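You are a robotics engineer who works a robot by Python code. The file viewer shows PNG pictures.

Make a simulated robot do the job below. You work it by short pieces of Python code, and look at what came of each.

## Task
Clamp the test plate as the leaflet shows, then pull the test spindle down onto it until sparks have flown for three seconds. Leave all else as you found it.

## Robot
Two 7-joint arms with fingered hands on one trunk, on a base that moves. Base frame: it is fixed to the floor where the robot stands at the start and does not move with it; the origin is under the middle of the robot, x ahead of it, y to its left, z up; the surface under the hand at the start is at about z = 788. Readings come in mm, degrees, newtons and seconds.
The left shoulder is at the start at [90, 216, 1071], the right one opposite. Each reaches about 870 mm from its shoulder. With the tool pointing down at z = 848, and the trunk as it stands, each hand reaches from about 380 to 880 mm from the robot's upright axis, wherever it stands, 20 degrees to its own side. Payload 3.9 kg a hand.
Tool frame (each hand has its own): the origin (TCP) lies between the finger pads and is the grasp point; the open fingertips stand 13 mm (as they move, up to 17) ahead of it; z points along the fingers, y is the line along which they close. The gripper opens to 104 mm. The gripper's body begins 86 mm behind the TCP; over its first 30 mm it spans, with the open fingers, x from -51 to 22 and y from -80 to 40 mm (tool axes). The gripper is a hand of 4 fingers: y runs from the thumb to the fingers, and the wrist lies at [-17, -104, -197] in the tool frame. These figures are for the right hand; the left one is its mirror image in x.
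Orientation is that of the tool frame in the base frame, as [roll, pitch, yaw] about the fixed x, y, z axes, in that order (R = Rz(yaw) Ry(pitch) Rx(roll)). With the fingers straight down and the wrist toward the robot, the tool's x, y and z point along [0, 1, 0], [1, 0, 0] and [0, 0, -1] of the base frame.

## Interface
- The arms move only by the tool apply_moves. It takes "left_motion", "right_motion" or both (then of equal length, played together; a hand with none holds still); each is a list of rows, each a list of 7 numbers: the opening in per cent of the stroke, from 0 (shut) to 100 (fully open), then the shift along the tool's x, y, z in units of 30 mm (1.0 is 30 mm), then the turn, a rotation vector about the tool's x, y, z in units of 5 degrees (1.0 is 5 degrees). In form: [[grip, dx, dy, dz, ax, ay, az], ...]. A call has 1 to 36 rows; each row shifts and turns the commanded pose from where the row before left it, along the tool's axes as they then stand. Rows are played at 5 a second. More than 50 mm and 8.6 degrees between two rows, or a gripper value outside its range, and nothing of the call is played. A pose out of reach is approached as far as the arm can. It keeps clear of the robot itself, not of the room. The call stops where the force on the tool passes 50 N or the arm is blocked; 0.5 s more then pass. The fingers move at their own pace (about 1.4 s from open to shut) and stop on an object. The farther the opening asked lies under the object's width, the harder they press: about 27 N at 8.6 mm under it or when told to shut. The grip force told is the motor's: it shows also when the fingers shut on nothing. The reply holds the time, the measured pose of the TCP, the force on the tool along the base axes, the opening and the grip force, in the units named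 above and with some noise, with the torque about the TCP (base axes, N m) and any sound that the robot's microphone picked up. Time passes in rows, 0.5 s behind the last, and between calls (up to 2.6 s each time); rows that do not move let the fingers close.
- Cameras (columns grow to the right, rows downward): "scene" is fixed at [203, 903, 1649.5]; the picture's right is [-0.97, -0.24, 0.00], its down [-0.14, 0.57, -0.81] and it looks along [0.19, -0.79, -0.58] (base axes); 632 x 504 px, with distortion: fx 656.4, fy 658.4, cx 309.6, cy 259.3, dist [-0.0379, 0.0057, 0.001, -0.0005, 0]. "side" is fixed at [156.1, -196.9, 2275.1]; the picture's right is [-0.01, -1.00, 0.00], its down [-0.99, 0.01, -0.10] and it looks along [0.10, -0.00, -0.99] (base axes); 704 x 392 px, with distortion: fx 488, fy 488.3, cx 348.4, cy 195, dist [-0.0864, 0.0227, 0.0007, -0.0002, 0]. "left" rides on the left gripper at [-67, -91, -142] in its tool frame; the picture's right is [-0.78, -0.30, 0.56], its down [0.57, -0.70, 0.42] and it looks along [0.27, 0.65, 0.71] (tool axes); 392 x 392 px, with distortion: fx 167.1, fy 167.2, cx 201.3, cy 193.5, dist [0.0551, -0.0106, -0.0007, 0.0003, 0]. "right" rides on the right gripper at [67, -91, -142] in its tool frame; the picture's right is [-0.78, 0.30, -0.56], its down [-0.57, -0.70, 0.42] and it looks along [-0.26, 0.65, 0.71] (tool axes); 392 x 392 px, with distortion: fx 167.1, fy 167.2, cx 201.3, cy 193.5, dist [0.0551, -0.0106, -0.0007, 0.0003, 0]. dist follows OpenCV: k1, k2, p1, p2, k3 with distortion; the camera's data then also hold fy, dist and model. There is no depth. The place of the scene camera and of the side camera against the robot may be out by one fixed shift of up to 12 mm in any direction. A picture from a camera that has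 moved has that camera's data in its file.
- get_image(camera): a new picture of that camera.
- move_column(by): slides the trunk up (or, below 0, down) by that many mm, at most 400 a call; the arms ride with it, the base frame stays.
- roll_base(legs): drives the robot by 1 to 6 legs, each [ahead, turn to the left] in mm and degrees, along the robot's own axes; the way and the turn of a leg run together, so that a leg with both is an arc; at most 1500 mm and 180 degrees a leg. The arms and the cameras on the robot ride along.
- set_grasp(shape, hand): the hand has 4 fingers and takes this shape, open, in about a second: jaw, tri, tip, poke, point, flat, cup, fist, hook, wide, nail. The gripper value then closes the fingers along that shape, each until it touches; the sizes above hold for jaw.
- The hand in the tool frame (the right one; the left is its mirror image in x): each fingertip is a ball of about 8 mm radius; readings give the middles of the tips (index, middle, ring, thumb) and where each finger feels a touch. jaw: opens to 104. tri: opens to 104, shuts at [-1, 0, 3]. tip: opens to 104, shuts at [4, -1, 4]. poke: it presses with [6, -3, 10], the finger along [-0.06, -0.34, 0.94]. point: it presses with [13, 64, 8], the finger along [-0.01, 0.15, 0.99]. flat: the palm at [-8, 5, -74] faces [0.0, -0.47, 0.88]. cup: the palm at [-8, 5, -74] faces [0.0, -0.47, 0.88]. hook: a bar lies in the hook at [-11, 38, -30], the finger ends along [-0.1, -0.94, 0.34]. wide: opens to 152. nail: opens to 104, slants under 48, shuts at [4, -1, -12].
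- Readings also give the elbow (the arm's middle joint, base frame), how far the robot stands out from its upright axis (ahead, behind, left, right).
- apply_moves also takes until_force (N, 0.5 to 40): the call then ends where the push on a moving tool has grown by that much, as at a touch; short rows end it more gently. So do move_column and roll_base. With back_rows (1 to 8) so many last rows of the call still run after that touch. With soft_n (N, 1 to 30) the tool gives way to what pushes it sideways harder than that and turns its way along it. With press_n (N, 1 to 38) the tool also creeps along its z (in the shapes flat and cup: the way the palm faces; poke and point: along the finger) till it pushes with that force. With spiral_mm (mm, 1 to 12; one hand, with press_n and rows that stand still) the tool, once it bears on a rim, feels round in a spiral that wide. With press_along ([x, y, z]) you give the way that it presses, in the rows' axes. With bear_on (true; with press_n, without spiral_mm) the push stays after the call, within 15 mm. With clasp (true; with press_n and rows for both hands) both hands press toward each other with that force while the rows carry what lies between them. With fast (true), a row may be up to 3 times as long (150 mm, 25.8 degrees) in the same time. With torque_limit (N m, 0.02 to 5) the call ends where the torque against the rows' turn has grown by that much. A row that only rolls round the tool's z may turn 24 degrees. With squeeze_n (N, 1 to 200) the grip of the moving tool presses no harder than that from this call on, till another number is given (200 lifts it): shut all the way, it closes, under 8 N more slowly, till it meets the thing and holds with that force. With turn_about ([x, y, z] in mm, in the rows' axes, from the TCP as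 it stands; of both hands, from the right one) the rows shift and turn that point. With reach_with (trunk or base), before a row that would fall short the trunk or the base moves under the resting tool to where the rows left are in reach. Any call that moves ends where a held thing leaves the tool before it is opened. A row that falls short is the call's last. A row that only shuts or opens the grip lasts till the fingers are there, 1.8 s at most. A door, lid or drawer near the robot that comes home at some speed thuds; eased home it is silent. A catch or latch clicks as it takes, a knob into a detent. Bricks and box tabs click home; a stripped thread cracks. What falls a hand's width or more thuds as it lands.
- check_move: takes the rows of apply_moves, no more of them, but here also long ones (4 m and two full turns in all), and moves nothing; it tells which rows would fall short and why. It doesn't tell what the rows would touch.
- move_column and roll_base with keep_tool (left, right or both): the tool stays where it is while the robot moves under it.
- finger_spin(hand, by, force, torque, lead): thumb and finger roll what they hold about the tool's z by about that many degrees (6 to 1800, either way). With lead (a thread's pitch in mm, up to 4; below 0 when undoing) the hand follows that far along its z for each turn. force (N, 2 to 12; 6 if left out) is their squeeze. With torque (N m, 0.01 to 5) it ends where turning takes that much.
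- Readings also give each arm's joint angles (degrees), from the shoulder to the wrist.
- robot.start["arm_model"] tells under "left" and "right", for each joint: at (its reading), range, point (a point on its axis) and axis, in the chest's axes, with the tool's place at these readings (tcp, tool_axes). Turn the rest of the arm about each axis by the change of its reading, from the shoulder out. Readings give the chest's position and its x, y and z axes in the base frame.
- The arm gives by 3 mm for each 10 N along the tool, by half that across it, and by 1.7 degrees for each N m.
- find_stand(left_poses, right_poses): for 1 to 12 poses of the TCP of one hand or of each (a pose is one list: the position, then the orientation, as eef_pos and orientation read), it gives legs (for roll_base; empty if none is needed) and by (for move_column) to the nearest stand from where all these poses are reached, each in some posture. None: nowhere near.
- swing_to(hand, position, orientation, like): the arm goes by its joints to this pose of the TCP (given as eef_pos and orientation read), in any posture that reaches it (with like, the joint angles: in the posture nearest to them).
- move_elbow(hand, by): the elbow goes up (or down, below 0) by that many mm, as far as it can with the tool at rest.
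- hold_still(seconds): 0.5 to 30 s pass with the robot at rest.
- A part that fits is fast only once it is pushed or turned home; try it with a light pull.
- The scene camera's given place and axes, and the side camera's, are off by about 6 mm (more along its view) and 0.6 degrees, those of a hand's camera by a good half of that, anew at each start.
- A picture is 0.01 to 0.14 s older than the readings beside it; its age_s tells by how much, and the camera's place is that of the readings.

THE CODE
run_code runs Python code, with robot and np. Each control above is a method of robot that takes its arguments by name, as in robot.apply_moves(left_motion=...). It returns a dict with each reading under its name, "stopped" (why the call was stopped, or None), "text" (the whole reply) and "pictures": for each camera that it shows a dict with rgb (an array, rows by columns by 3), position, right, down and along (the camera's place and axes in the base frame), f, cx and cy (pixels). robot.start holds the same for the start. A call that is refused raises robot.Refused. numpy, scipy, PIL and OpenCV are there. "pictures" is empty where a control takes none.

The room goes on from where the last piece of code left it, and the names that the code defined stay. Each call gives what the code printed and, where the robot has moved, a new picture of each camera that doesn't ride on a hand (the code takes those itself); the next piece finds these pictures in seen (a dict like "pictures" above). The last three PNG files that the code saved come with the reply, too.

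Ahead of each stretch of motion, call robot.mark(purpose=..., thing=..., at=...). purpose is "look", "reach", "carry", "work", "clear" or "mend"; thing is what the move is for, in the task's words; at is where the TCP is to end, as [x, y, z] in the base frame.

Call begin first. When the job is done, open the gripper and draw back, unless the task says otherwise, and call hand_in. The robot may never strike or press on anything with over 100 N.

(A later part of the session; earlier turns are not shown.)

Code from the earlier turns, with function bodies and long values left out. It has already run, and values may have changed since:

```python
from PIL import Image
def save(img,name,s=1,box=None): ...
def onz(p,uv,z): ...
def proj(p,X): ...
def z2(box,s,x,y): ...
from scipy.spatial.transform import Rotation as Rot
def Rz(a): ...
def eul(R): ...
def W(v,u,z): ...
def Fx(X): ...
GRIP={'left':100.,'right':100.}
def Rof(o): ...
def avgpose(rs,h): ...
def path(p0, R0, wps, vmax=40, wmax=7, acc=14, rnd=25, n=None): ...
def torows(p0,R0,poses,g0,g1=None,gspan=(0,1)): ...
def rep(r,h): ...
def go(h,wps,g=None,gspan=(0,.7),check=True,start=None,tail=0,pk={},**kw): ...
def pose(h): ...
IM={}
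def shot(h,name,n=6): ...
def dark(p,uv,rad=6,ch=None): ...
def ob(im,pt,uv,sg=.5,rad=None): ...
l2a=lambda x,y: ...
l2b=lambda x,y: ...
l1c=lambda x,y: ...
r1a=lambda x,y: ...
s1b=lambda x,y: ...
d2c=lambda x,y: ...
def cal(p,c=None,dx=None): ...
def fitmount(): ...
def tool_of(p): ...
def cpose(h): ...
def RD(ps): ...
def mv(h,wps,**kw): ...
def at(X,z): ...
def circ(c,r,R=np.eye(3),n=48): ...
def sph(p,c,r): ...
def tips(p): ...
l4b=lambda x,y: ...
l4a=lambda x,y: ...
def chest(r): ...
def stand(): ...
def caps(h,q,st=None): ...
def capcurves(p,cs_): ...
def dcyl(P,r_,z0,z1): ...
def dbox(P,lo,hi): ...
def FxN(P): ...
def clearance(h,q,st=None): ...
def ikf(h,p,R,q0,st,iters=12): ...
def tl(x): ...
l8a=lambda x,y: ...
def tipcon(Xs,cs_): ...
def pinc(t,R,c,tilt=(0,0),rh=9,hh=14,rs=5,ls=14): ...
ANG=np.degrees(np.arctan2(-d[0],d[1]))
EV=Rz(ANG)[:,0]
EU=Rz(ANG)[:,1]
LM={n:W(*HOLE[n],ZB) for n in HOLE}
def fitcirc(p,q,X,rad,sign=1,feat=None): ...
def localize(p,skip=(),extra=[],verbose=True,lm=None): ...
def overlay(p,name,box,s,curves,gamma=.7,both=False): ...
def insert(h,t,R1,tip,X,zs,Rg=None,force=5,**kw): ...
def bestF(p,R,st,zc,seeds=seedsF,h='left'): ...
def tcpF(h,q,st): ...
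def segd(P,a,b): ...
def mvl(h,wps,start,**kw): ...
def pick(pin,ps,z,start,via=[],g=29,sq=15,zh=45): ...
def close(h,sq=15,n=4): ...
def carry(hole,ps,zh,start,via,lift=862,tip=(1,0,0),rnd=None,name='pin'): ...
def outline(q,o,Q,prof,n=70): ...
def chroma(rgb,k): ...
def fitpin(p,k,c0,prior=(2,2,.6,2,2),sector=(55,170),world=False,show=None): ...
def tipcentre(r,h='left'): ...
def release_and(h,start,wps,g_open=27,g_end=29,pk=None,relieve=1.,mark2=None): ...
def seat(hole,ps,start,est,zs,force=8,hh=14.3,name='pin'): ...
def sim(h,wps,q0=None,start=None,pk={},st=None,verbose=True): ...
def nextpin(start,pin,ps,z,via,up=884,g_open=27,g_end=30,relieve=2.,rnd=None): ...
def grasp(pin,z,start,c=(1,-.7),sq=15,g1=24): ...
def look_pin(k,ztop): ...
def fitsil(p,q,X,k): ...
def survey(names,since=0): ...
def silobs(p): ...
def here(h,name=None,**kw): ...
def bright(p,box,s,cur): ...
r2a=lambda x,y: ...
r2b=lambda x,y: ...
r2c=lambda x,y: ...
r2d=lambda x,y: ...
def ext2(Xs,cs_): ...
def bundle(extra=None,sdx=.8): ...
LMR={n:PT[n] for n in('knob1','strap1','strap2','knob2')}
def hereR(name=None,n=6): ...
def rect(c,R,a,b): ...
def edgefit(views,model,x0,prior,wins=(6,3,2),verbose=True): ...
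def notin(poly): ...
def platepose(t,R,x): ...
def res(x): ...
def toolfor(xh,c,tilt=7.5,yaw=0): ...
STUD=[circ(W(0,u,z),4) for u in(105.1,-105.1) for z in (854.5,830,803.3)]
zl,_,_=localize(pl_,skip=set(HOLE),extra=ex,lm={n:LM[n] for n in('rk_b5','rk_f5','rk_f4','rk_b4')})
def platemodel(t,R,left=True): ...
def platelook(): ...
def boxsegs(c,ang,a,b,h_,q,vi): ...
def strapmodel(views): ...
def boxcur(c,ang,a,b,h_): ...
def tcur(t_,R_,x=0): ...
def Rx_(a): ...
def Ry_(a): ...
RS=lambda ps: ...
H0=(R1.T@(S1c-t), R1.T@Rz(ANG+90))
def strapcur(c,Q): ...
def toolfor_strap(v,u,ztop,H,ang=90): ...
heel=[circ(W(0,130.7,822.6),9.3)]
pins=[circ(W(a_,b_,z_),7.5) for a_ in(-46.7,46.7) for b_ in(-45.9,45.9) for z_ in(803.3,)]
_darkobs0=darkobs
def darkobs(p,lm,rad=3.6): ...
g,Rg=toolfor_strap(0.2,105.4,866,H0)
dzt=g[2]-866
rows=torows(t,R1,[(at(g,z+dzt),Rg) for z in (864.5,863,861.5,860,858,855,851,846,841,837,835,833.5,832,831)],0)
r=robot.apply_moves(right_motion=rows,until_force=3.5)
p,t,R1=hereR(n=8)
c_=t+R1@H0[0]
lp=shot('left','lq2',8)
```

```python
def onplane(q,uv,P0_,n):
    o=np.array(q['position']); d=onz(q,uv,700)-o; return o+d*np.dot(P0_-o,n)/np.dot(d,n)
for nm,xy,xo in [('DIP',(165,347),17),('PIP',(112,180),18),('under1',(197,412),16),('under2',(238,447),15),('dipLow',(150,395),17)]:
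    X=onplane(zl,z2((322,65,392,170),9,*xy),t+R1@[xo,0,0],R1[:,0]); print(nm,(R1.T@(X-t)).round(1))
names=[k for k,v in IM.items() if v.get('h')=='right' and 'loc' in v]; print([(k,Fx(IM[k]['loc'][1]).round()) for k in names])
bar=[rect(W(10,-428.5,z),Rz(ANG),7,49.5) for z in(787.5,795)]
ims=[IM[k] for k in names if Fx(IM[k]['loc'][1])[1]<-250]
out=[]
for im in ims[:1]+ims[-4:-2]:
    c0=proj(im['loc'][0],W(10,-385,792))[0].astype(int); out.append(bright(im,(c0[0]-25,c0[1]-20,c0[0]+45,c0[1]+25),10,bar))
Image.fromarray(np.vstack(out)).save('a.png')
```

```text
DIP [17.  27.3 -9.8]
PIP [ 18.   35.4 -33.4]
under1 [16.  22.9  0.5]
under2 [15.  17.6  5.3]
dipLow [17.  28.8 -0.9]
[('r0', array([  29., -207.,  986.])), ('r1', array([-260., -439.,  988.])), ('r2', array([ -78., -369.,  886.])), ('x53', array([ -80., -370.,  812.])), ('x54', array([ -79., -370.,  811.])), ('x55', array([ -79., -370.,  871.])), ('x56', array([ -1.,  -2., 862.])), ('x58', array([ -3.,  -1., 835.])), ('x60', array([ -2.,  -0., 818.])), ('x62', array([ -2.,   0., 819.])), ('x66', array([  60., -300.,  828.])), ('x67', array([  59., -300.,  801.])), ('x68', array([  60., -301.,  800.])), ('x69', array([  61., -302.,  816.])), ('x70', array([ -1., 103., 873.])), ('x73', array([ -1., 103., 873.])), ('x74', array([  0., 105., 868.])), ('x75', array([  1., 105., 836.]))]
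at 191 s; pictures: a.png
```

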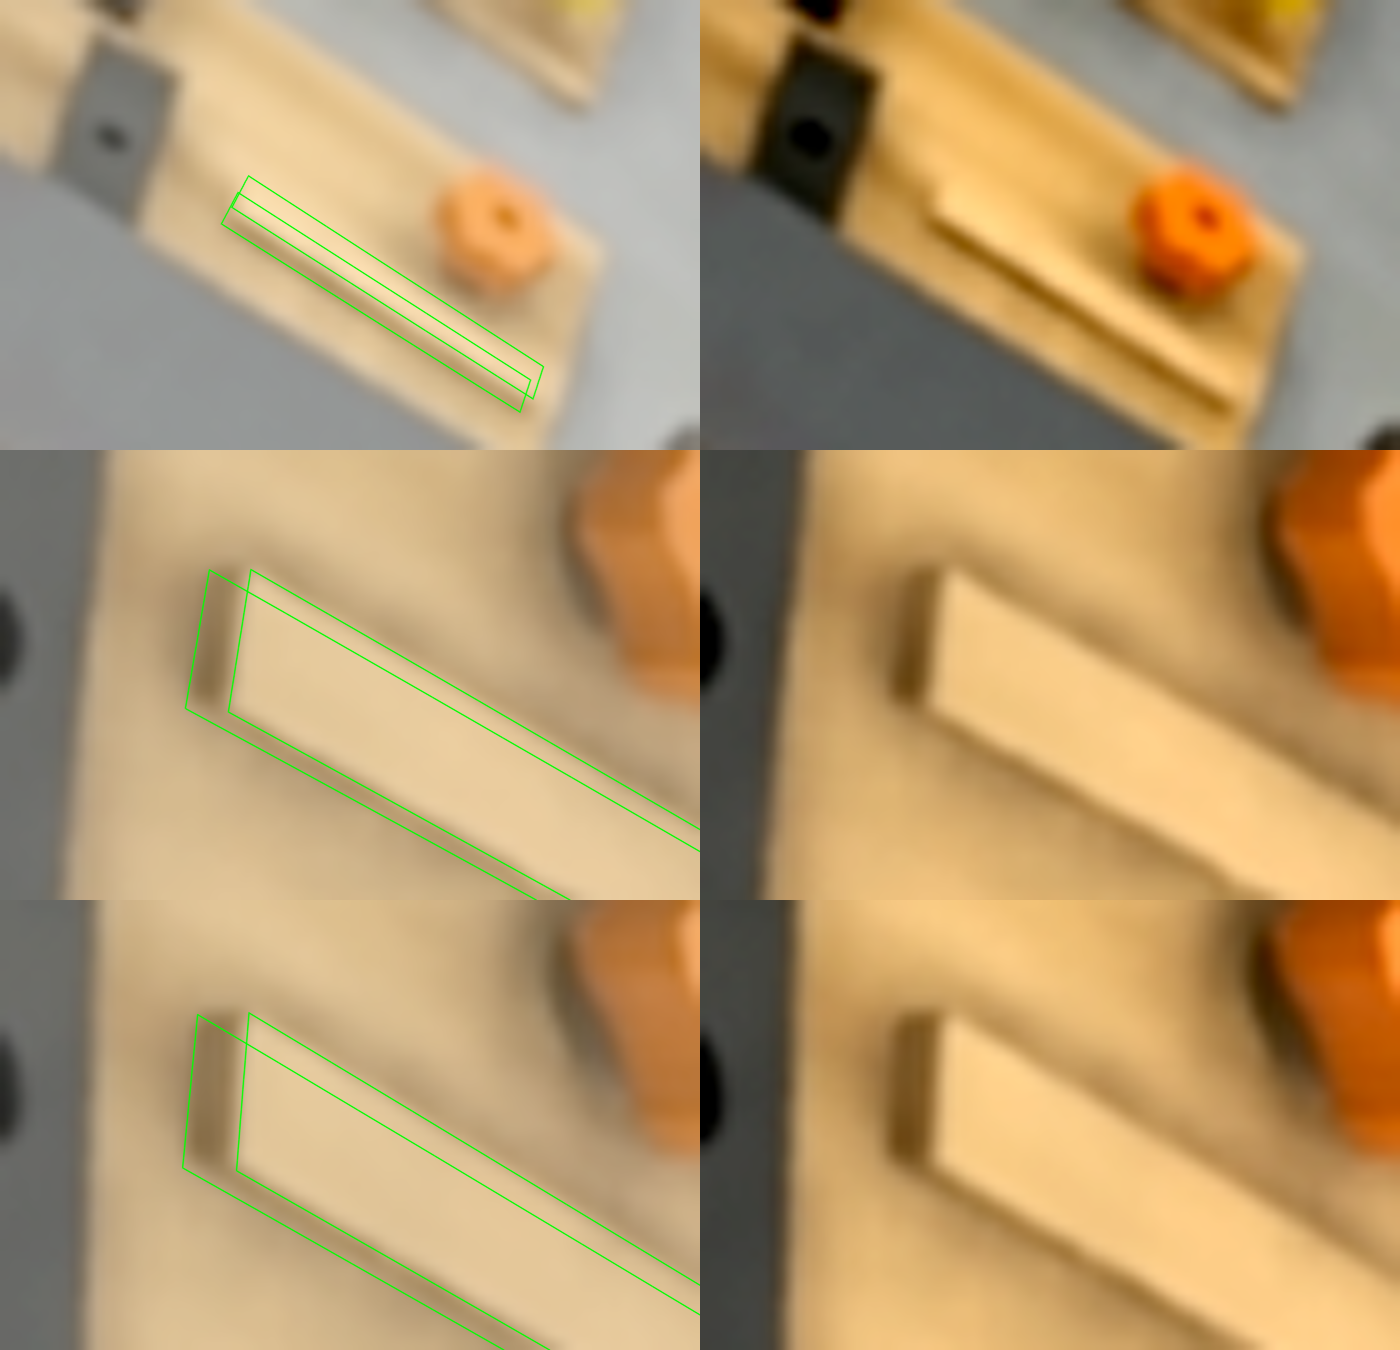

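```python
S2c=W(-2.4,-344.7,797.9)
robot.mark(purpose='reach',thing='second black strap',at=list(map(float,at(S2c,800))))
t1=t+[0,0,.8]
rows=torows(t,R1,[(t1,R1)],33)+[[33,0,0,0,0,0,0]]*2
wps=[(at(t,880),R1),(W(-15,0,880),RS(-3)),(W(-10,-150,882),RS(-25)),(W(-3,-330,868),RS(-78)),(at(S2c,832),RS(-81.1))]
pk=dict(acc=9,rnd=[12,45,45,22])
sim('right',wps,start=(t1,R1),pk=pk)
ps_=path(t1,R1,wps,**pk); print([tuple(Fx(a[0]).round()) for a in ps_[:7]])
rows+=torows(t1,R1,ps_,33); print(len(rows))
r=robot.apply_moves(right_motion=rows); GRIP['right']=33; rep(r,'right')
p,t,R1=hereR()
cur=boxcur(S2c,8.9,34.7,12.9,10.3)+[circ(S2c,4.5),circ(W(-1,-282.2,812.4),19.5)]+bar
Image.fromarray(bright(p,(90,130,290,330),4,cur)).save('a.png'); save(p,'b.png',2.5)
lp=shot('left','lq2',8); lp['loc']=(zl,None,None)
Image.fromarray(bright(lp,(322,65,392,170),9,strapcur(W(0,105.1,833.3),Rz(ANG+90))+STUD+heel)).save('c.png')
```

```text
clear (41, 'disc') at [-10.5  29.  880. ] end (93, 'sign') ikerr 0.0 min|q6| 76 maxdq 5 margin 16 [ 21.1  28.3 -24.   82.5  -5.  -95.   94.4]
[(np.float64(1.0), np.float64(105.0), np.float64(842.0)), (np.float64(1.0), np.float64(105.0), np.float64(857.0)), (np.float64(-0.0), np.float64(100.0), np.float64(878.0)), (np.float64(-5.0), np.float64(68.0), np.float64(880.0)), (np.float64(-10.0), np.float64(29.0), np.float64(880.0)), (np.float64(-14.0), np.float64(-10.0), np.float64(880.0)), (np.float64(-13.0), np.float64(-50.0), np.float64(881.0))]
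23
t 197.0 right F [  -5.4 -346.1  830.8] base [284.9, -621.3, 830.8] [178.1, 0.0, -5.1] force [0.1, 0.2, 0.3] w 32.9 ff 0.1 stop None
   q [20.6, 27.7, -23.3, 82.6, -5.4, -95.1, 94.3] elbowF [-382.3 -263.6 1000.9]
   extra {"right joints allow a turn about the tool's z of": [80.0, -190.0]}
loc ['knob1', 'strap2', 'knob2'] dF [-0.9  0.6 -0. ] rot [0.02 0.01 0.03] rms px 0.04 TCP F [  -6.4 -346.2  829.7]
at 197 s; pictures: scene, side, a.png, b.png, c.png
```

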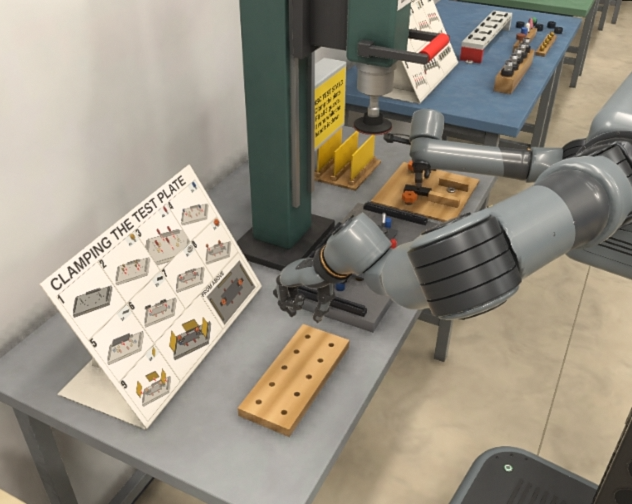

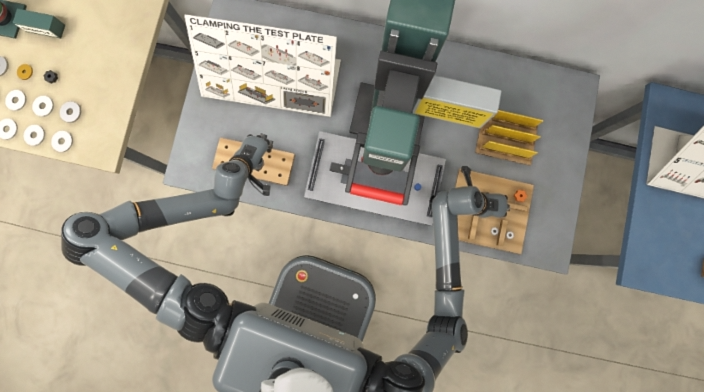

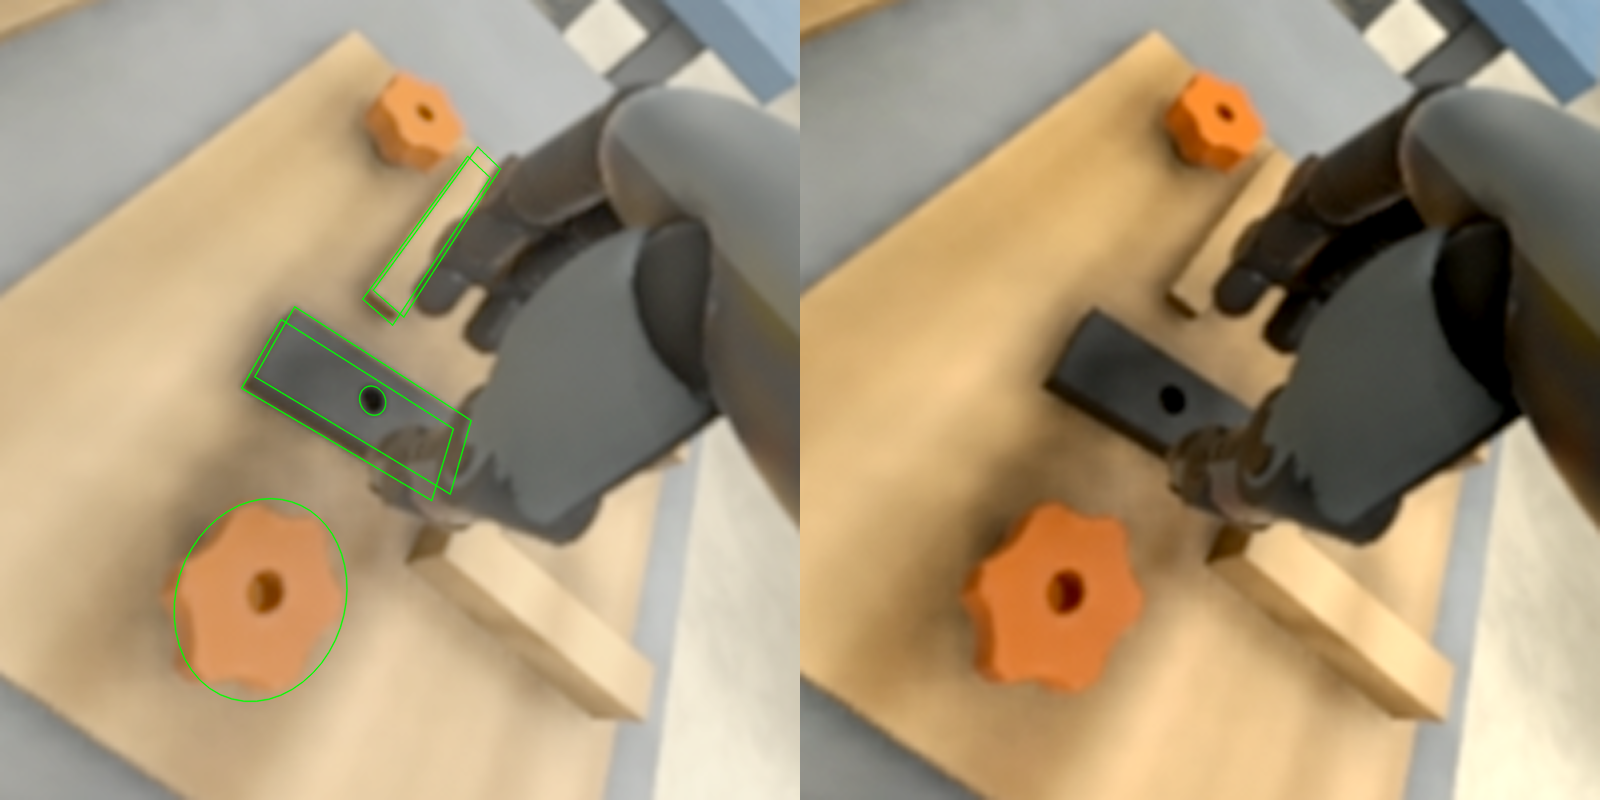

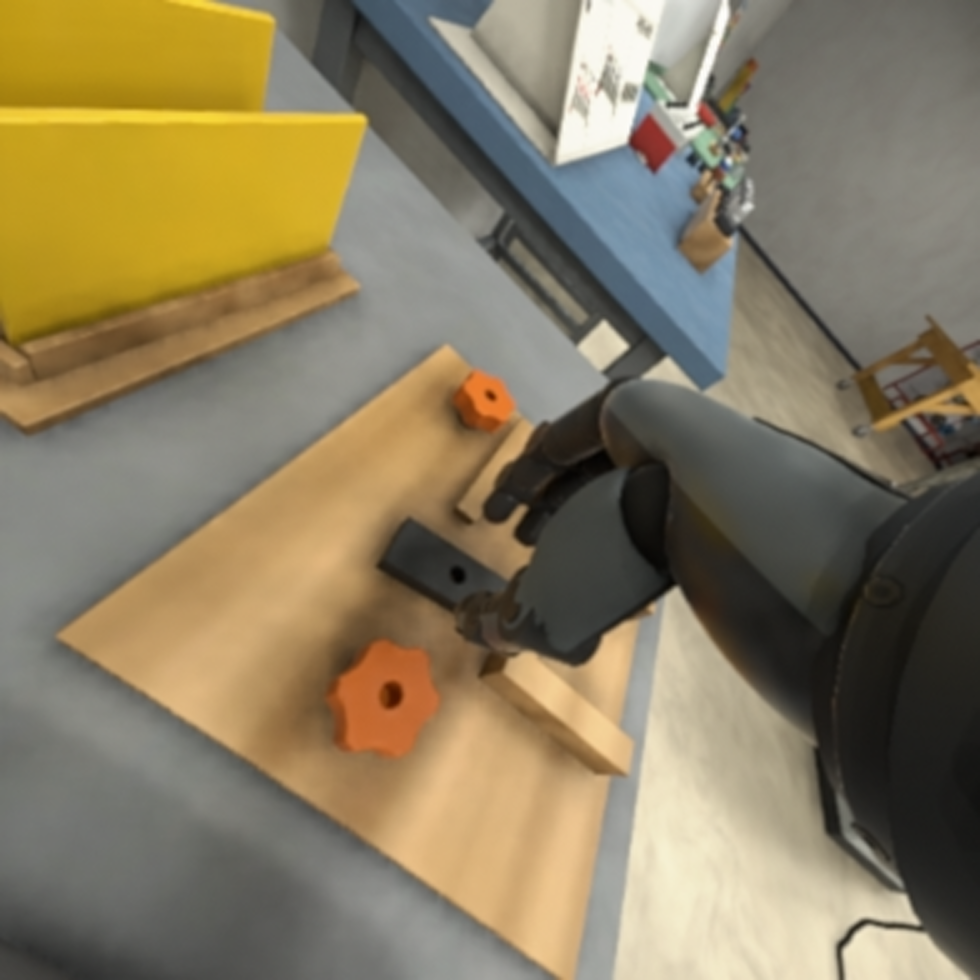

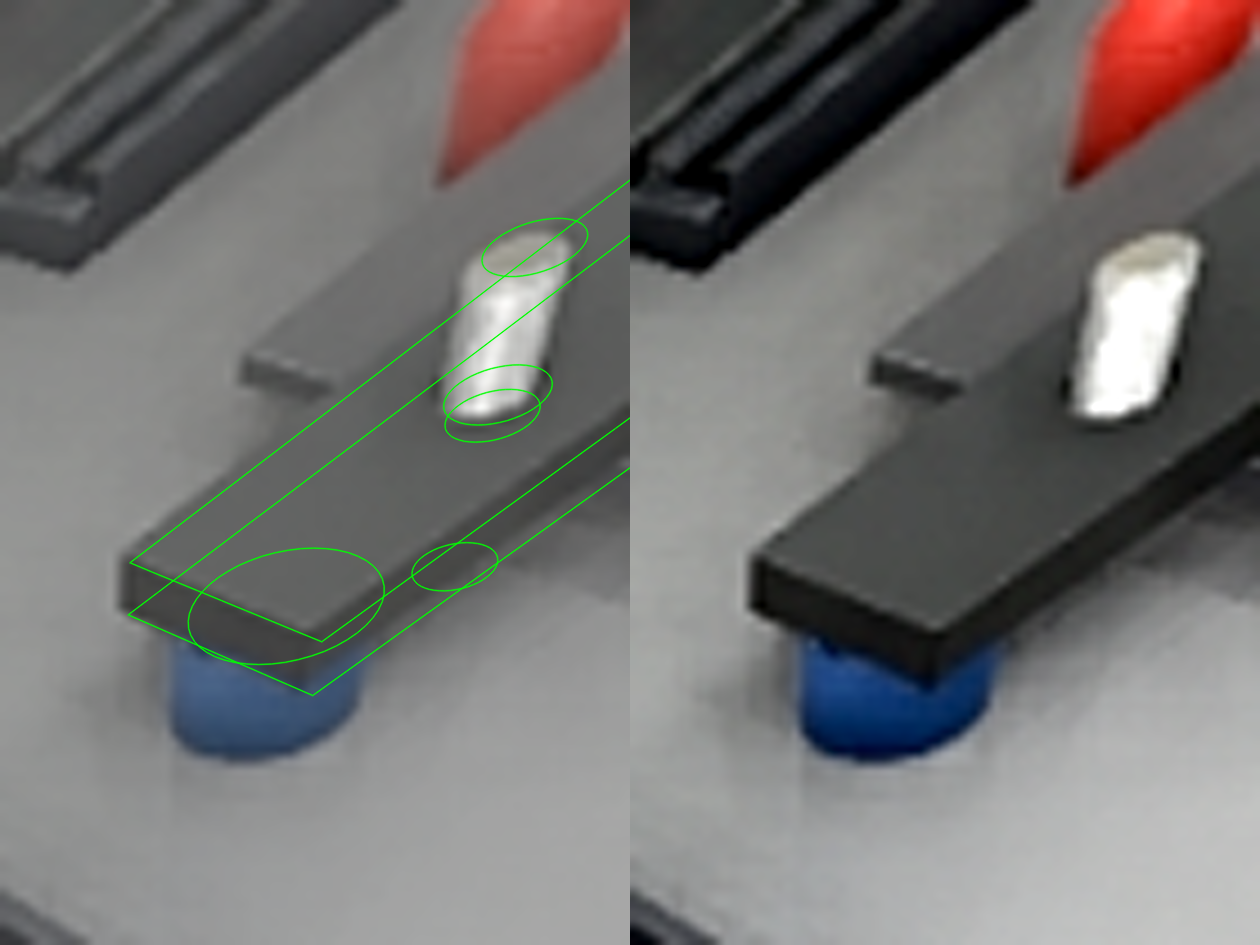

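```python
Rg=RS(-81.1); G=S2c-Rg@[.8,0,0]+EV*.8
rows=torows(t,R1,[(at(G,z),Rg) for z in (823,815,808,804,801.5,799.5,798,797)],33)
r=robot.apply_moves(right_motion=rows,until_force=2.5); rep(r,'right'); print(r['right_fingertips'])
p,t,R1=hereR(); print('strap in tool',R1.T@(S2c-t))
Image.fromarray(bright(p,(110,130,270,290),5,cur)).save('a.png')
```

```text
t 199.4 right F [  -0.9 -342.8  801.5] base [290.0, -619.2, 801.5] [177.6, -0.2, -4.2] force [-0.1, -0.6, 0.1] w 32.7 ff 0.0 stop stopped in row 8 (right hand): the force on the tool changed by as much as was asked; the commanded pose now lies on the row's line, as far along as the tool got
   q [20.7, 26.5, -25.0, 77.9, -6.6, -90.6, 96.0] elbowF [-380.2 -256.8  998.6]
   extra {'right_touch': [None, None, None, [3.1, -29.8, 12.7]], "right joints allow a turn about the tool's z of": [70.0, -180.0], 'stopped in row 8 (right hand)': "the force on the tool changed by as much as was asked; the commanded pose now lies on the row's line, as far along as the tool got"}
[[9.4, 24.9, 3.5], [-11.4, 23.9, 4.3], [-29.8, -7.0, -54.2], [-0.5, -25.8, 2.4]]
loc ['knob1', 'strap2', 'knob2'] dF [ 1.  -2.1 -0.7] rot [ 0.07 -0.02  0.05] rms px 0.28 TCP F [  -2.3 -344.7  801.1]
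strap in tool [-0.1 -0.1  3.2]
at 199 s; pictures: scene, side, a.png
```

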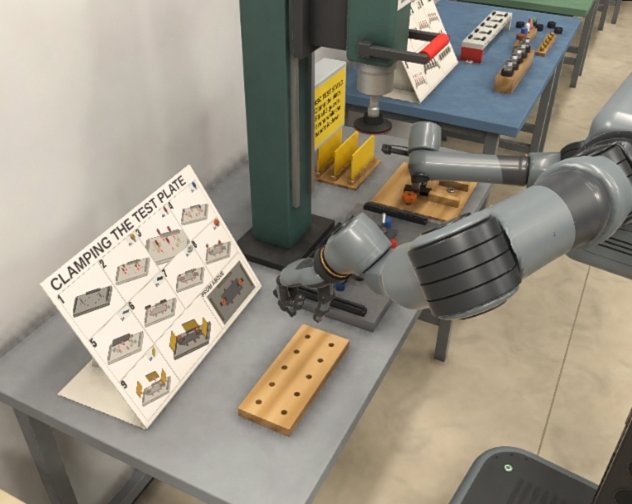

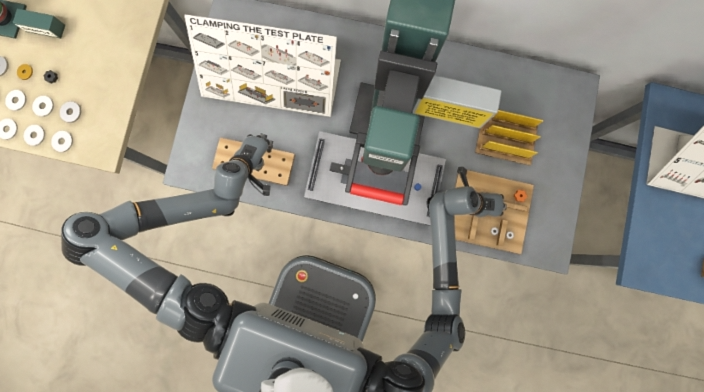

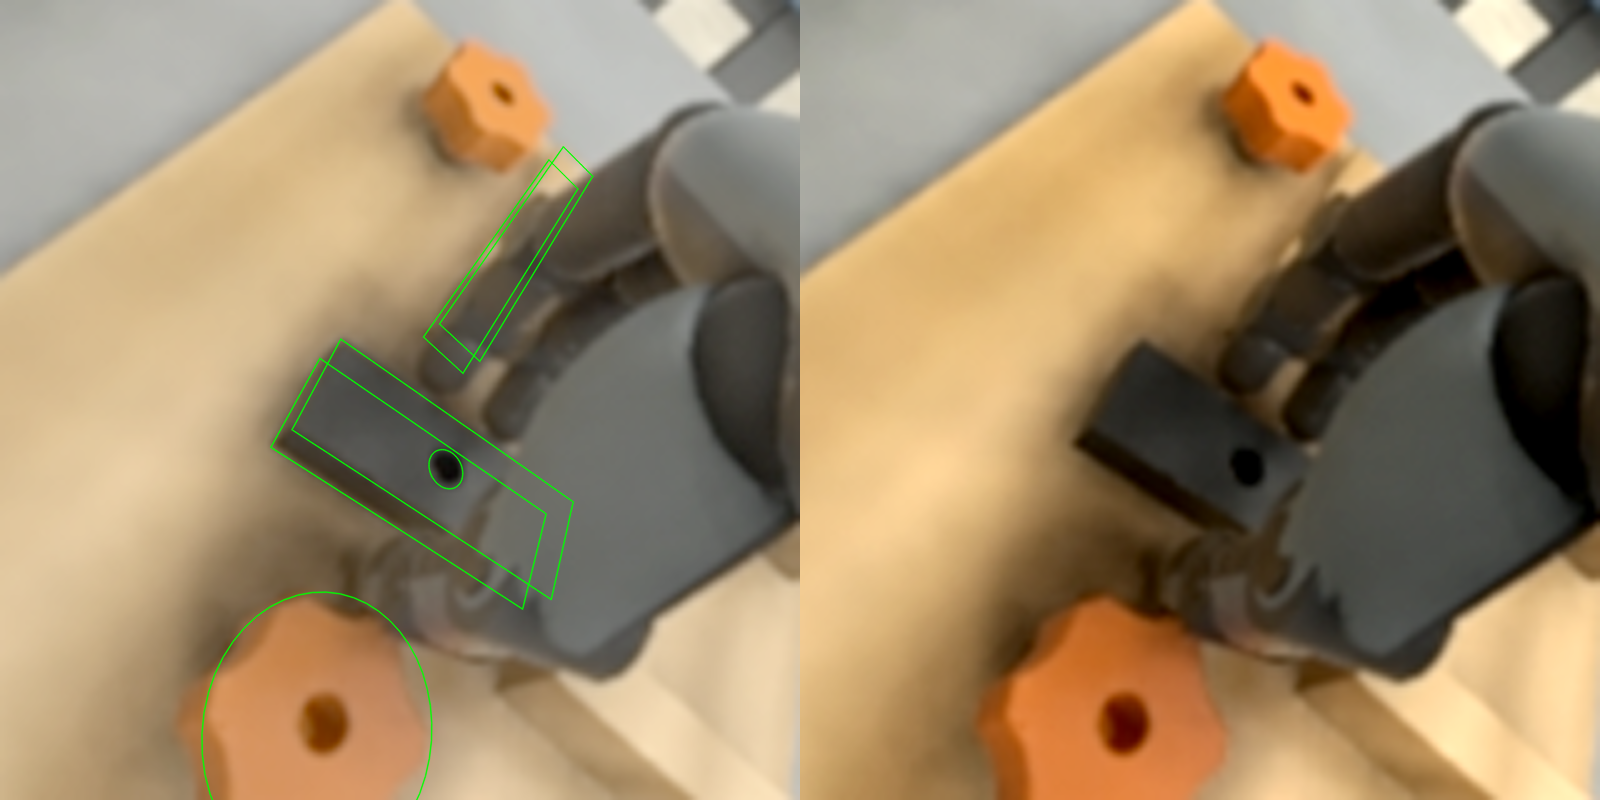

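```python
ob_=darkobs(p,LMR); 
z_,t,R1=localize(p,skip=set(LM),extra=[o for o in ob_ if o[0]!='knob1'])
for o in ob_: print(o[0],Fx(onz(z_,o[2],o[1][2])),Fx(o[1]))
print('strap in tool',R1.T@(S2c-t), Fx(tool_of(p)[0]))
```

```text
loc ['strap2', 'knob2'] dF [ 1.2 -0.7  0.1] rot [-0.01 -0.    0.01] rms px 0.03 TCP F [  -2.1 -343.2  801.9]
knob1 [  -0.9 -280.8  812.4] [  -1.  -282.2  812.4]
strap2 [  -2.3 -344.7  798.1] [  -2.2 -344.7  798.1]
knob2 [  43.9 -446.6  812.4] [  43.9 -446.7  812.4]
strap in tool [-0.6  1.3  4.1] [  -3.3 -342.5  801.8]
at 199 s; pictures: none, as the robot has not moved
```

```python
LMR['knob1']=W(-0.9,-280.8,812.4)
d=R1@[0,1.0,0]
rows=torows(t,R1,[(t+d*.5-[0,0,1.3],R1),(t+d-[0,0,2.7],R1)],29)+[[29,0,0,0,0,0,0]]+[[0,0,0,0,0,0,0]]*3
r=robot.apply_moves(right_motion=rows,squeeze_n=14); GRIP['right']=0; rep(r,'right'); print(r['right_fingertips'])
LMR.pop('strap2')
p,t,R1=hereR()
def fitstrap(p,t,R,c0,Q0,prior=(2,2,1,3,1.5,1.5)):
    q=p['loc'][0]
    def pose_(x): return c0+Q0@x[:3], Q0@Rot.from_rotvec(np.radians([x[5],x[4],x[3]])).as_matrix()
    sx=np.sign(Q0[:,0]@R[:,0]); sy=np.sign(Q0[:,1]@R[:,1])
    def m(x):
        c,Q=pose_(x); P_=lambda a,b,k:c+Q@[a*sx,b*sy,-k]
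        return [(P_(34.7,12.9,0),P_(17,12.9,0),[0],10),(P_(34.7,-12.9,10.3),P_(10,-12.9,10.3),[0],10),(P_(34.7,-12.9,0),P_(10,-12.9,0),[0],10),(P_(34.7,12.9,10.3),P_(34.7,-12.9,10.3),[0],10)]+[(P_(4.4*np.cos(a),4.4*np.sin(a),0),P_(4.4*np.cos(a+.52),4.4*np.sin(a+.52),0),[0],2) for a in np.arange(12)*np.pi/6]
    x=edgefit([(p,q,None)],m,np.zeros(6),np.array(prior,float),wins=(2.5,1.5,1.5),verbose=False); print('strap fit',x.round(2)); c,Q=pose_(x)
    return (R.T@(c-t),R.T@Q)
H1=fitstrap(p,t,R1,S2c,Rz(ANG+8.9),prior=(2,2,.3,3,.3,.3)); print(H1[0])
Image.fromarray(bright(p,(140,170,240,270),8,strapcur(t+R1@H1[0],R1@H1[1]))).save('a.png')
ok=all(r['right_touch'][i] is not None for i in(0,1,3)) and 22<r['right_gripper_width']<27
if ok:
    robot.mark(purpose='carry',thing='second black strap',at=list(map(float,W(0,-105.1,835.5))))
    r=robot.apply_moves(right_motion=torows(t,R1,[(t+[0,0,z],R1) for z in (3,9,17,24,28)],0)); rep(r,'right')
    p,t,R1=hereR()
    H2=fitstrap(p,t,R1,t+R1@H1[0],R1@H1[1]); print(H2[0])
    Image.fromarray(bright(p,(140,170,240,270),8,strapcur(t+R1@H1[0],R1@H1[1]))).save('b.png')
```

```text
t 201.1 right F [  -1.  -343.7  800.7] base [289.7, -620.0, 800.7] [177.6, -0.3, -4.2] force [0.4, 0.6, 2.3] w 26.2 ff 14.2 stop None
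   q [20.7, 26.4, -25.0, 77.6, -6.7, -90.3, 96.1] elbowF [-381.5 -256.5  998.7]
   extra {'left_mean force': [0.14, -0.16, -0.23], 'right_mean force': [-0.17, 0.06, 1.8], 'right_touch': [[8.8, 15.5, 3.3], [-11.5, 14.5, 3.4], None, [1.2, -13.0, 4.5]], "right joints allow a turn about the tool's z of": [70.0, -170.0]}
[[9.2, 19.6, 3.0], [-10.2, 20.4, 2.7], [-30.3, -6.3, -61.1], [-0.8, -17.1, 2.4]]
loc ['knob1', 'knob2'] dF [ 0.2 -0.4  0.8] rot [-0.03 -0.01  0.06] rms px 0.07 TCP F [  -2.1 -343.7  800.1]
strap fit [ 0.7  0.6  1.7  0.1 -0.   0.1]
[0.2 0.3 0.5]
t 202.5 right F [  -1.3 -344.2  828. ] base [289.3, -620.4, 828.0] [177.6, -0.2, -4.3] force [0.8, -0.3, -1.5] w 24.6 ff 14.5 stop None
   q [20.8, 27.1, -23.4, 81.6, -6.4, -93.9, 94.0] elbowF [-384.1 -261.8 1003.3]
   extra {'right_touch': [[8.6, 15.2, 3.0], [-11.5, 13.9, 2.4], None, [0.2, -10.5, 1.7]], "right joints allow a turn about the tool's z of": [80.0, -180.0]}
loc ['knob1', 'knob2'] dF [ 0.1  0.7 -0.5] rot [ 0.01  0.   -0.06] rms px 0.06 TCP F [  -2.5 -344.6  826.5]
strap fit [-0.2 -0.  -0.9 -0.9 -0.6  0.5]
[0.1 0.3 1.4]
at 203 s; pictures: scene, side, a.png, b.png
```

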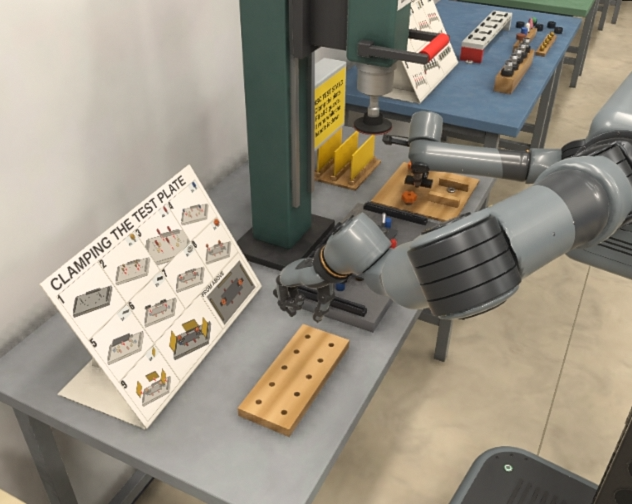

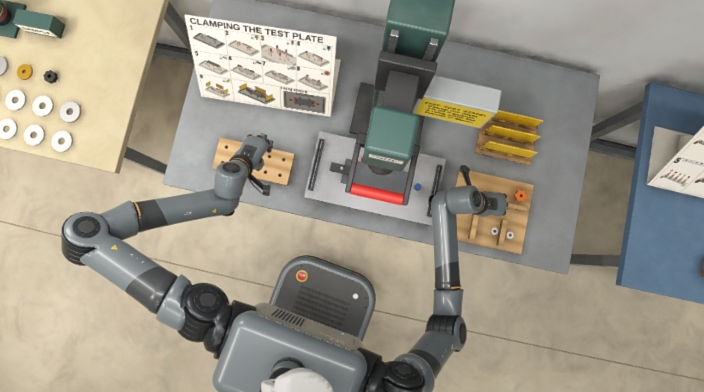

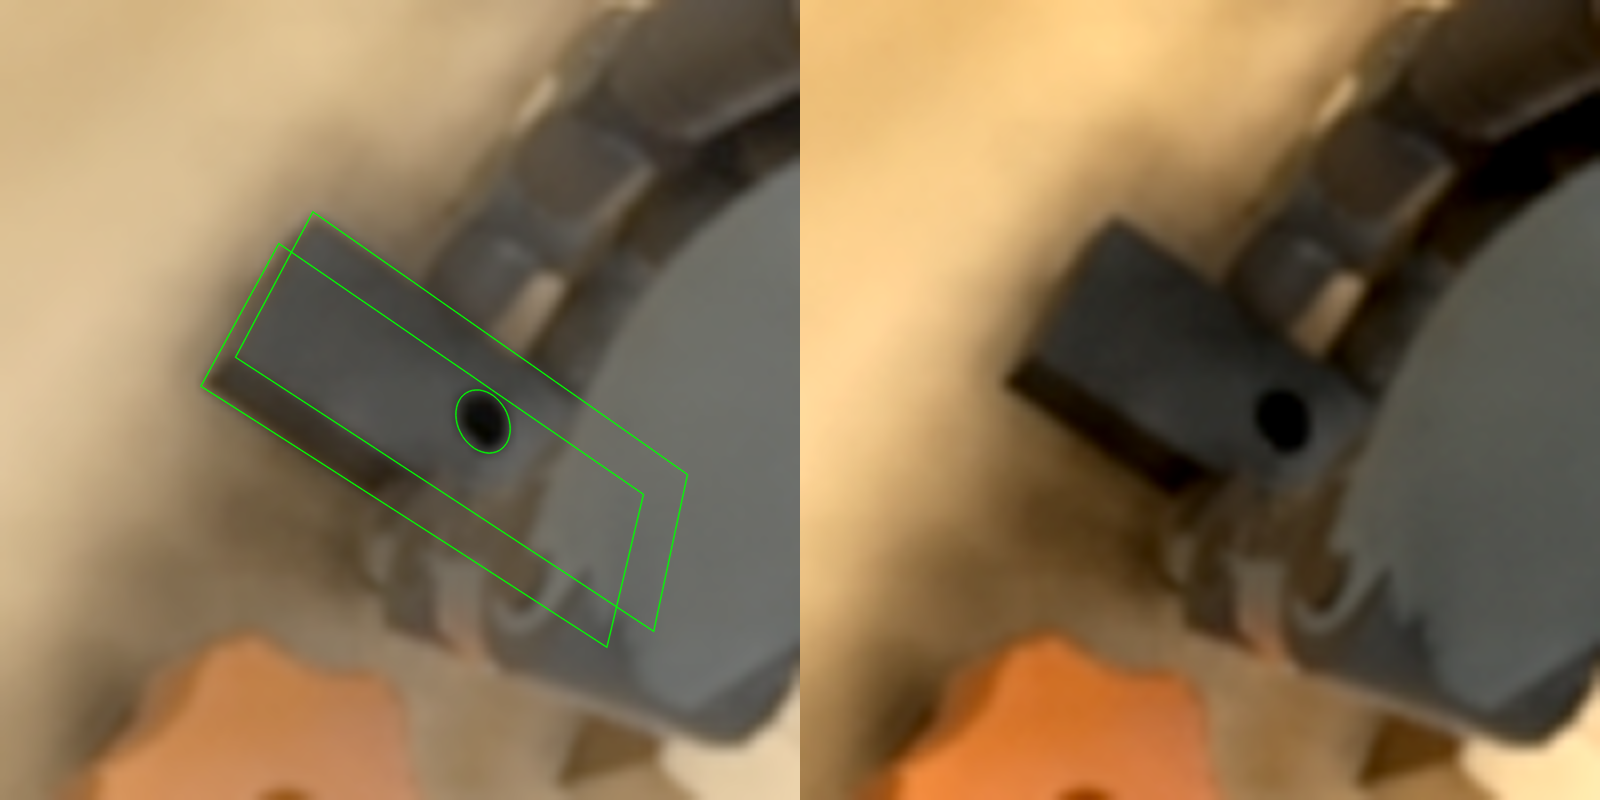

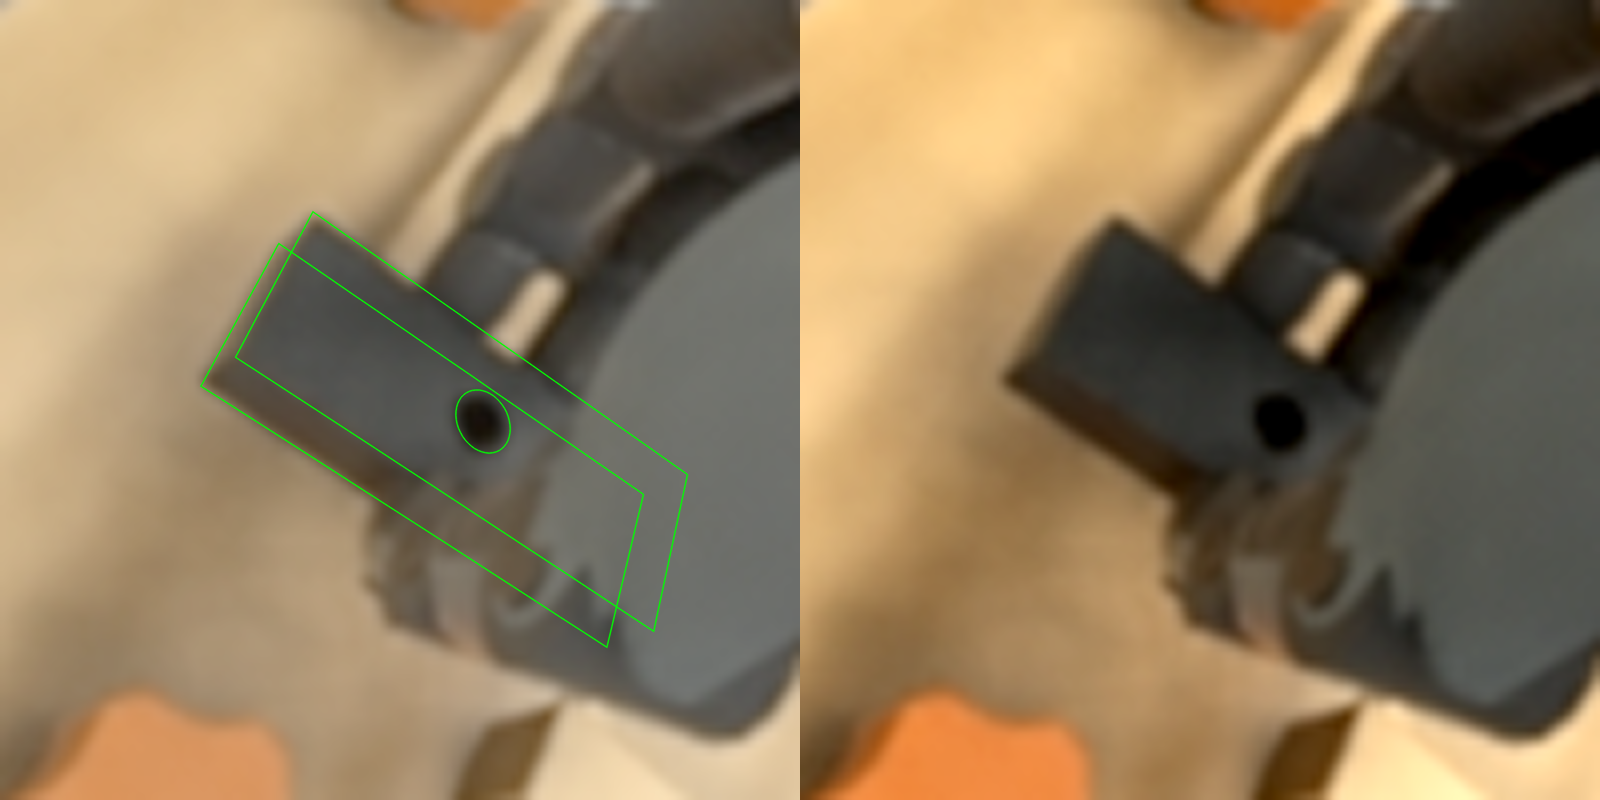

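```python
def holeinhand(p,t,R,guess,z=2.2,rad=5.5):
    q=p['loc'][0]; uv=dark(p,proj(q,t+R@guess)[0],rad,ch=1); X=onplane(q,uv,t+R@[0,0,z],R[:,2]); return R.T@(X-t)
print('strap1 check',holeinhand(IM['x70'],*IM['x70']['loc'][1:],H0[0]),H0[0])
hh=holeinhand(p,t,R1,H2[0]); print(hh)
H2=(hh,H1[1])
g,Rg=toolfor_strap(0,-105.1,872,H2); print(Fx(g),eul(Rg))
wps=[(W(-2,-335,868),R1),(W(-3,-240,880),RS(-25)),(at(g,880)-8*EU,Rg),(g,Rg)]
pk=dict(acc=7,vmax=36,rnd=[25,45,8])
sim('right',wps,start=(t,R1),pk=pk)
r=go('right',wps,start=(t,R1),pk=pk); print(r['right_fingertips'])
p,t,R1=hereR(n=8)
print(holeinhand(p,t,R1,H2[0]))
c_=t+R1@H2[0]; print('strap top centre',Fx(c_))
heelR=[circ(W(0,-130.7,822.6),9.3)]
Image.fromarray(bright(p,(140,170,240,270),8,strapcur(c_,R1@H2[1])+STUD+heelR)).save('a.png'); Image.fromarray(overlay(p,None,(0,100,392,392),3,STUD+heel+heelR+pins)).save('b.png')
```

```text
strap1 check [0.9 0.2 2.2] [1.1 0.1 2.2]
[-0.1  1.   2.2]
[  -1.1 -105.   874.2] [177.7  -0.1  76.7]
clear (94, 'sign') at [  -2.5 -343.6  830.8] end (95, 'disc') ikerr 0.0 min|q6| 70 maxdq 4 margin 17 [ 16.9  36.  -39.2 112.2  12.1 -69.7  44.8]
t 206.6 right F [  -0.4 -103.4  875.4] base [346.4, -386.5, 875.4] [178.0, -0.3, 76.7] force [0.3, 0.0, -2.1] w 24.5 ff 14.0 stop None
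   q [17.5, 36.2, -39.5, 112.0, 12.8, -69.9, 45.2] elbowF [-408.6 -294.6 1011.7]
   extra {'right_touch': [[9.1, 15.4, 3.4], [-10.8, 14.4, 3.3], None, [-0.7, -10.6, 2.1]], "right joints allow a turn about the tool's z of": [90.0, -220.0]}
[[9.2, 19.6, 3.0], [-10.6, 20.0, 4.6], [-30.3, -4.4, -63.8], [-0.8, -17.1, 2.4]]
loc ['knob1', 's_pinRf'] dF [ 0.9 -0.4  0. ] rot [ 0.03 -0.   -0.08] rms px 0.05 TCP F [   0.4 -104.   874. ]
[0.2 0.7 2.2]
strap top centre [   1.5 -104.1  871.8]
at 207 s; pictures: scene, side, a.png, b.png
```

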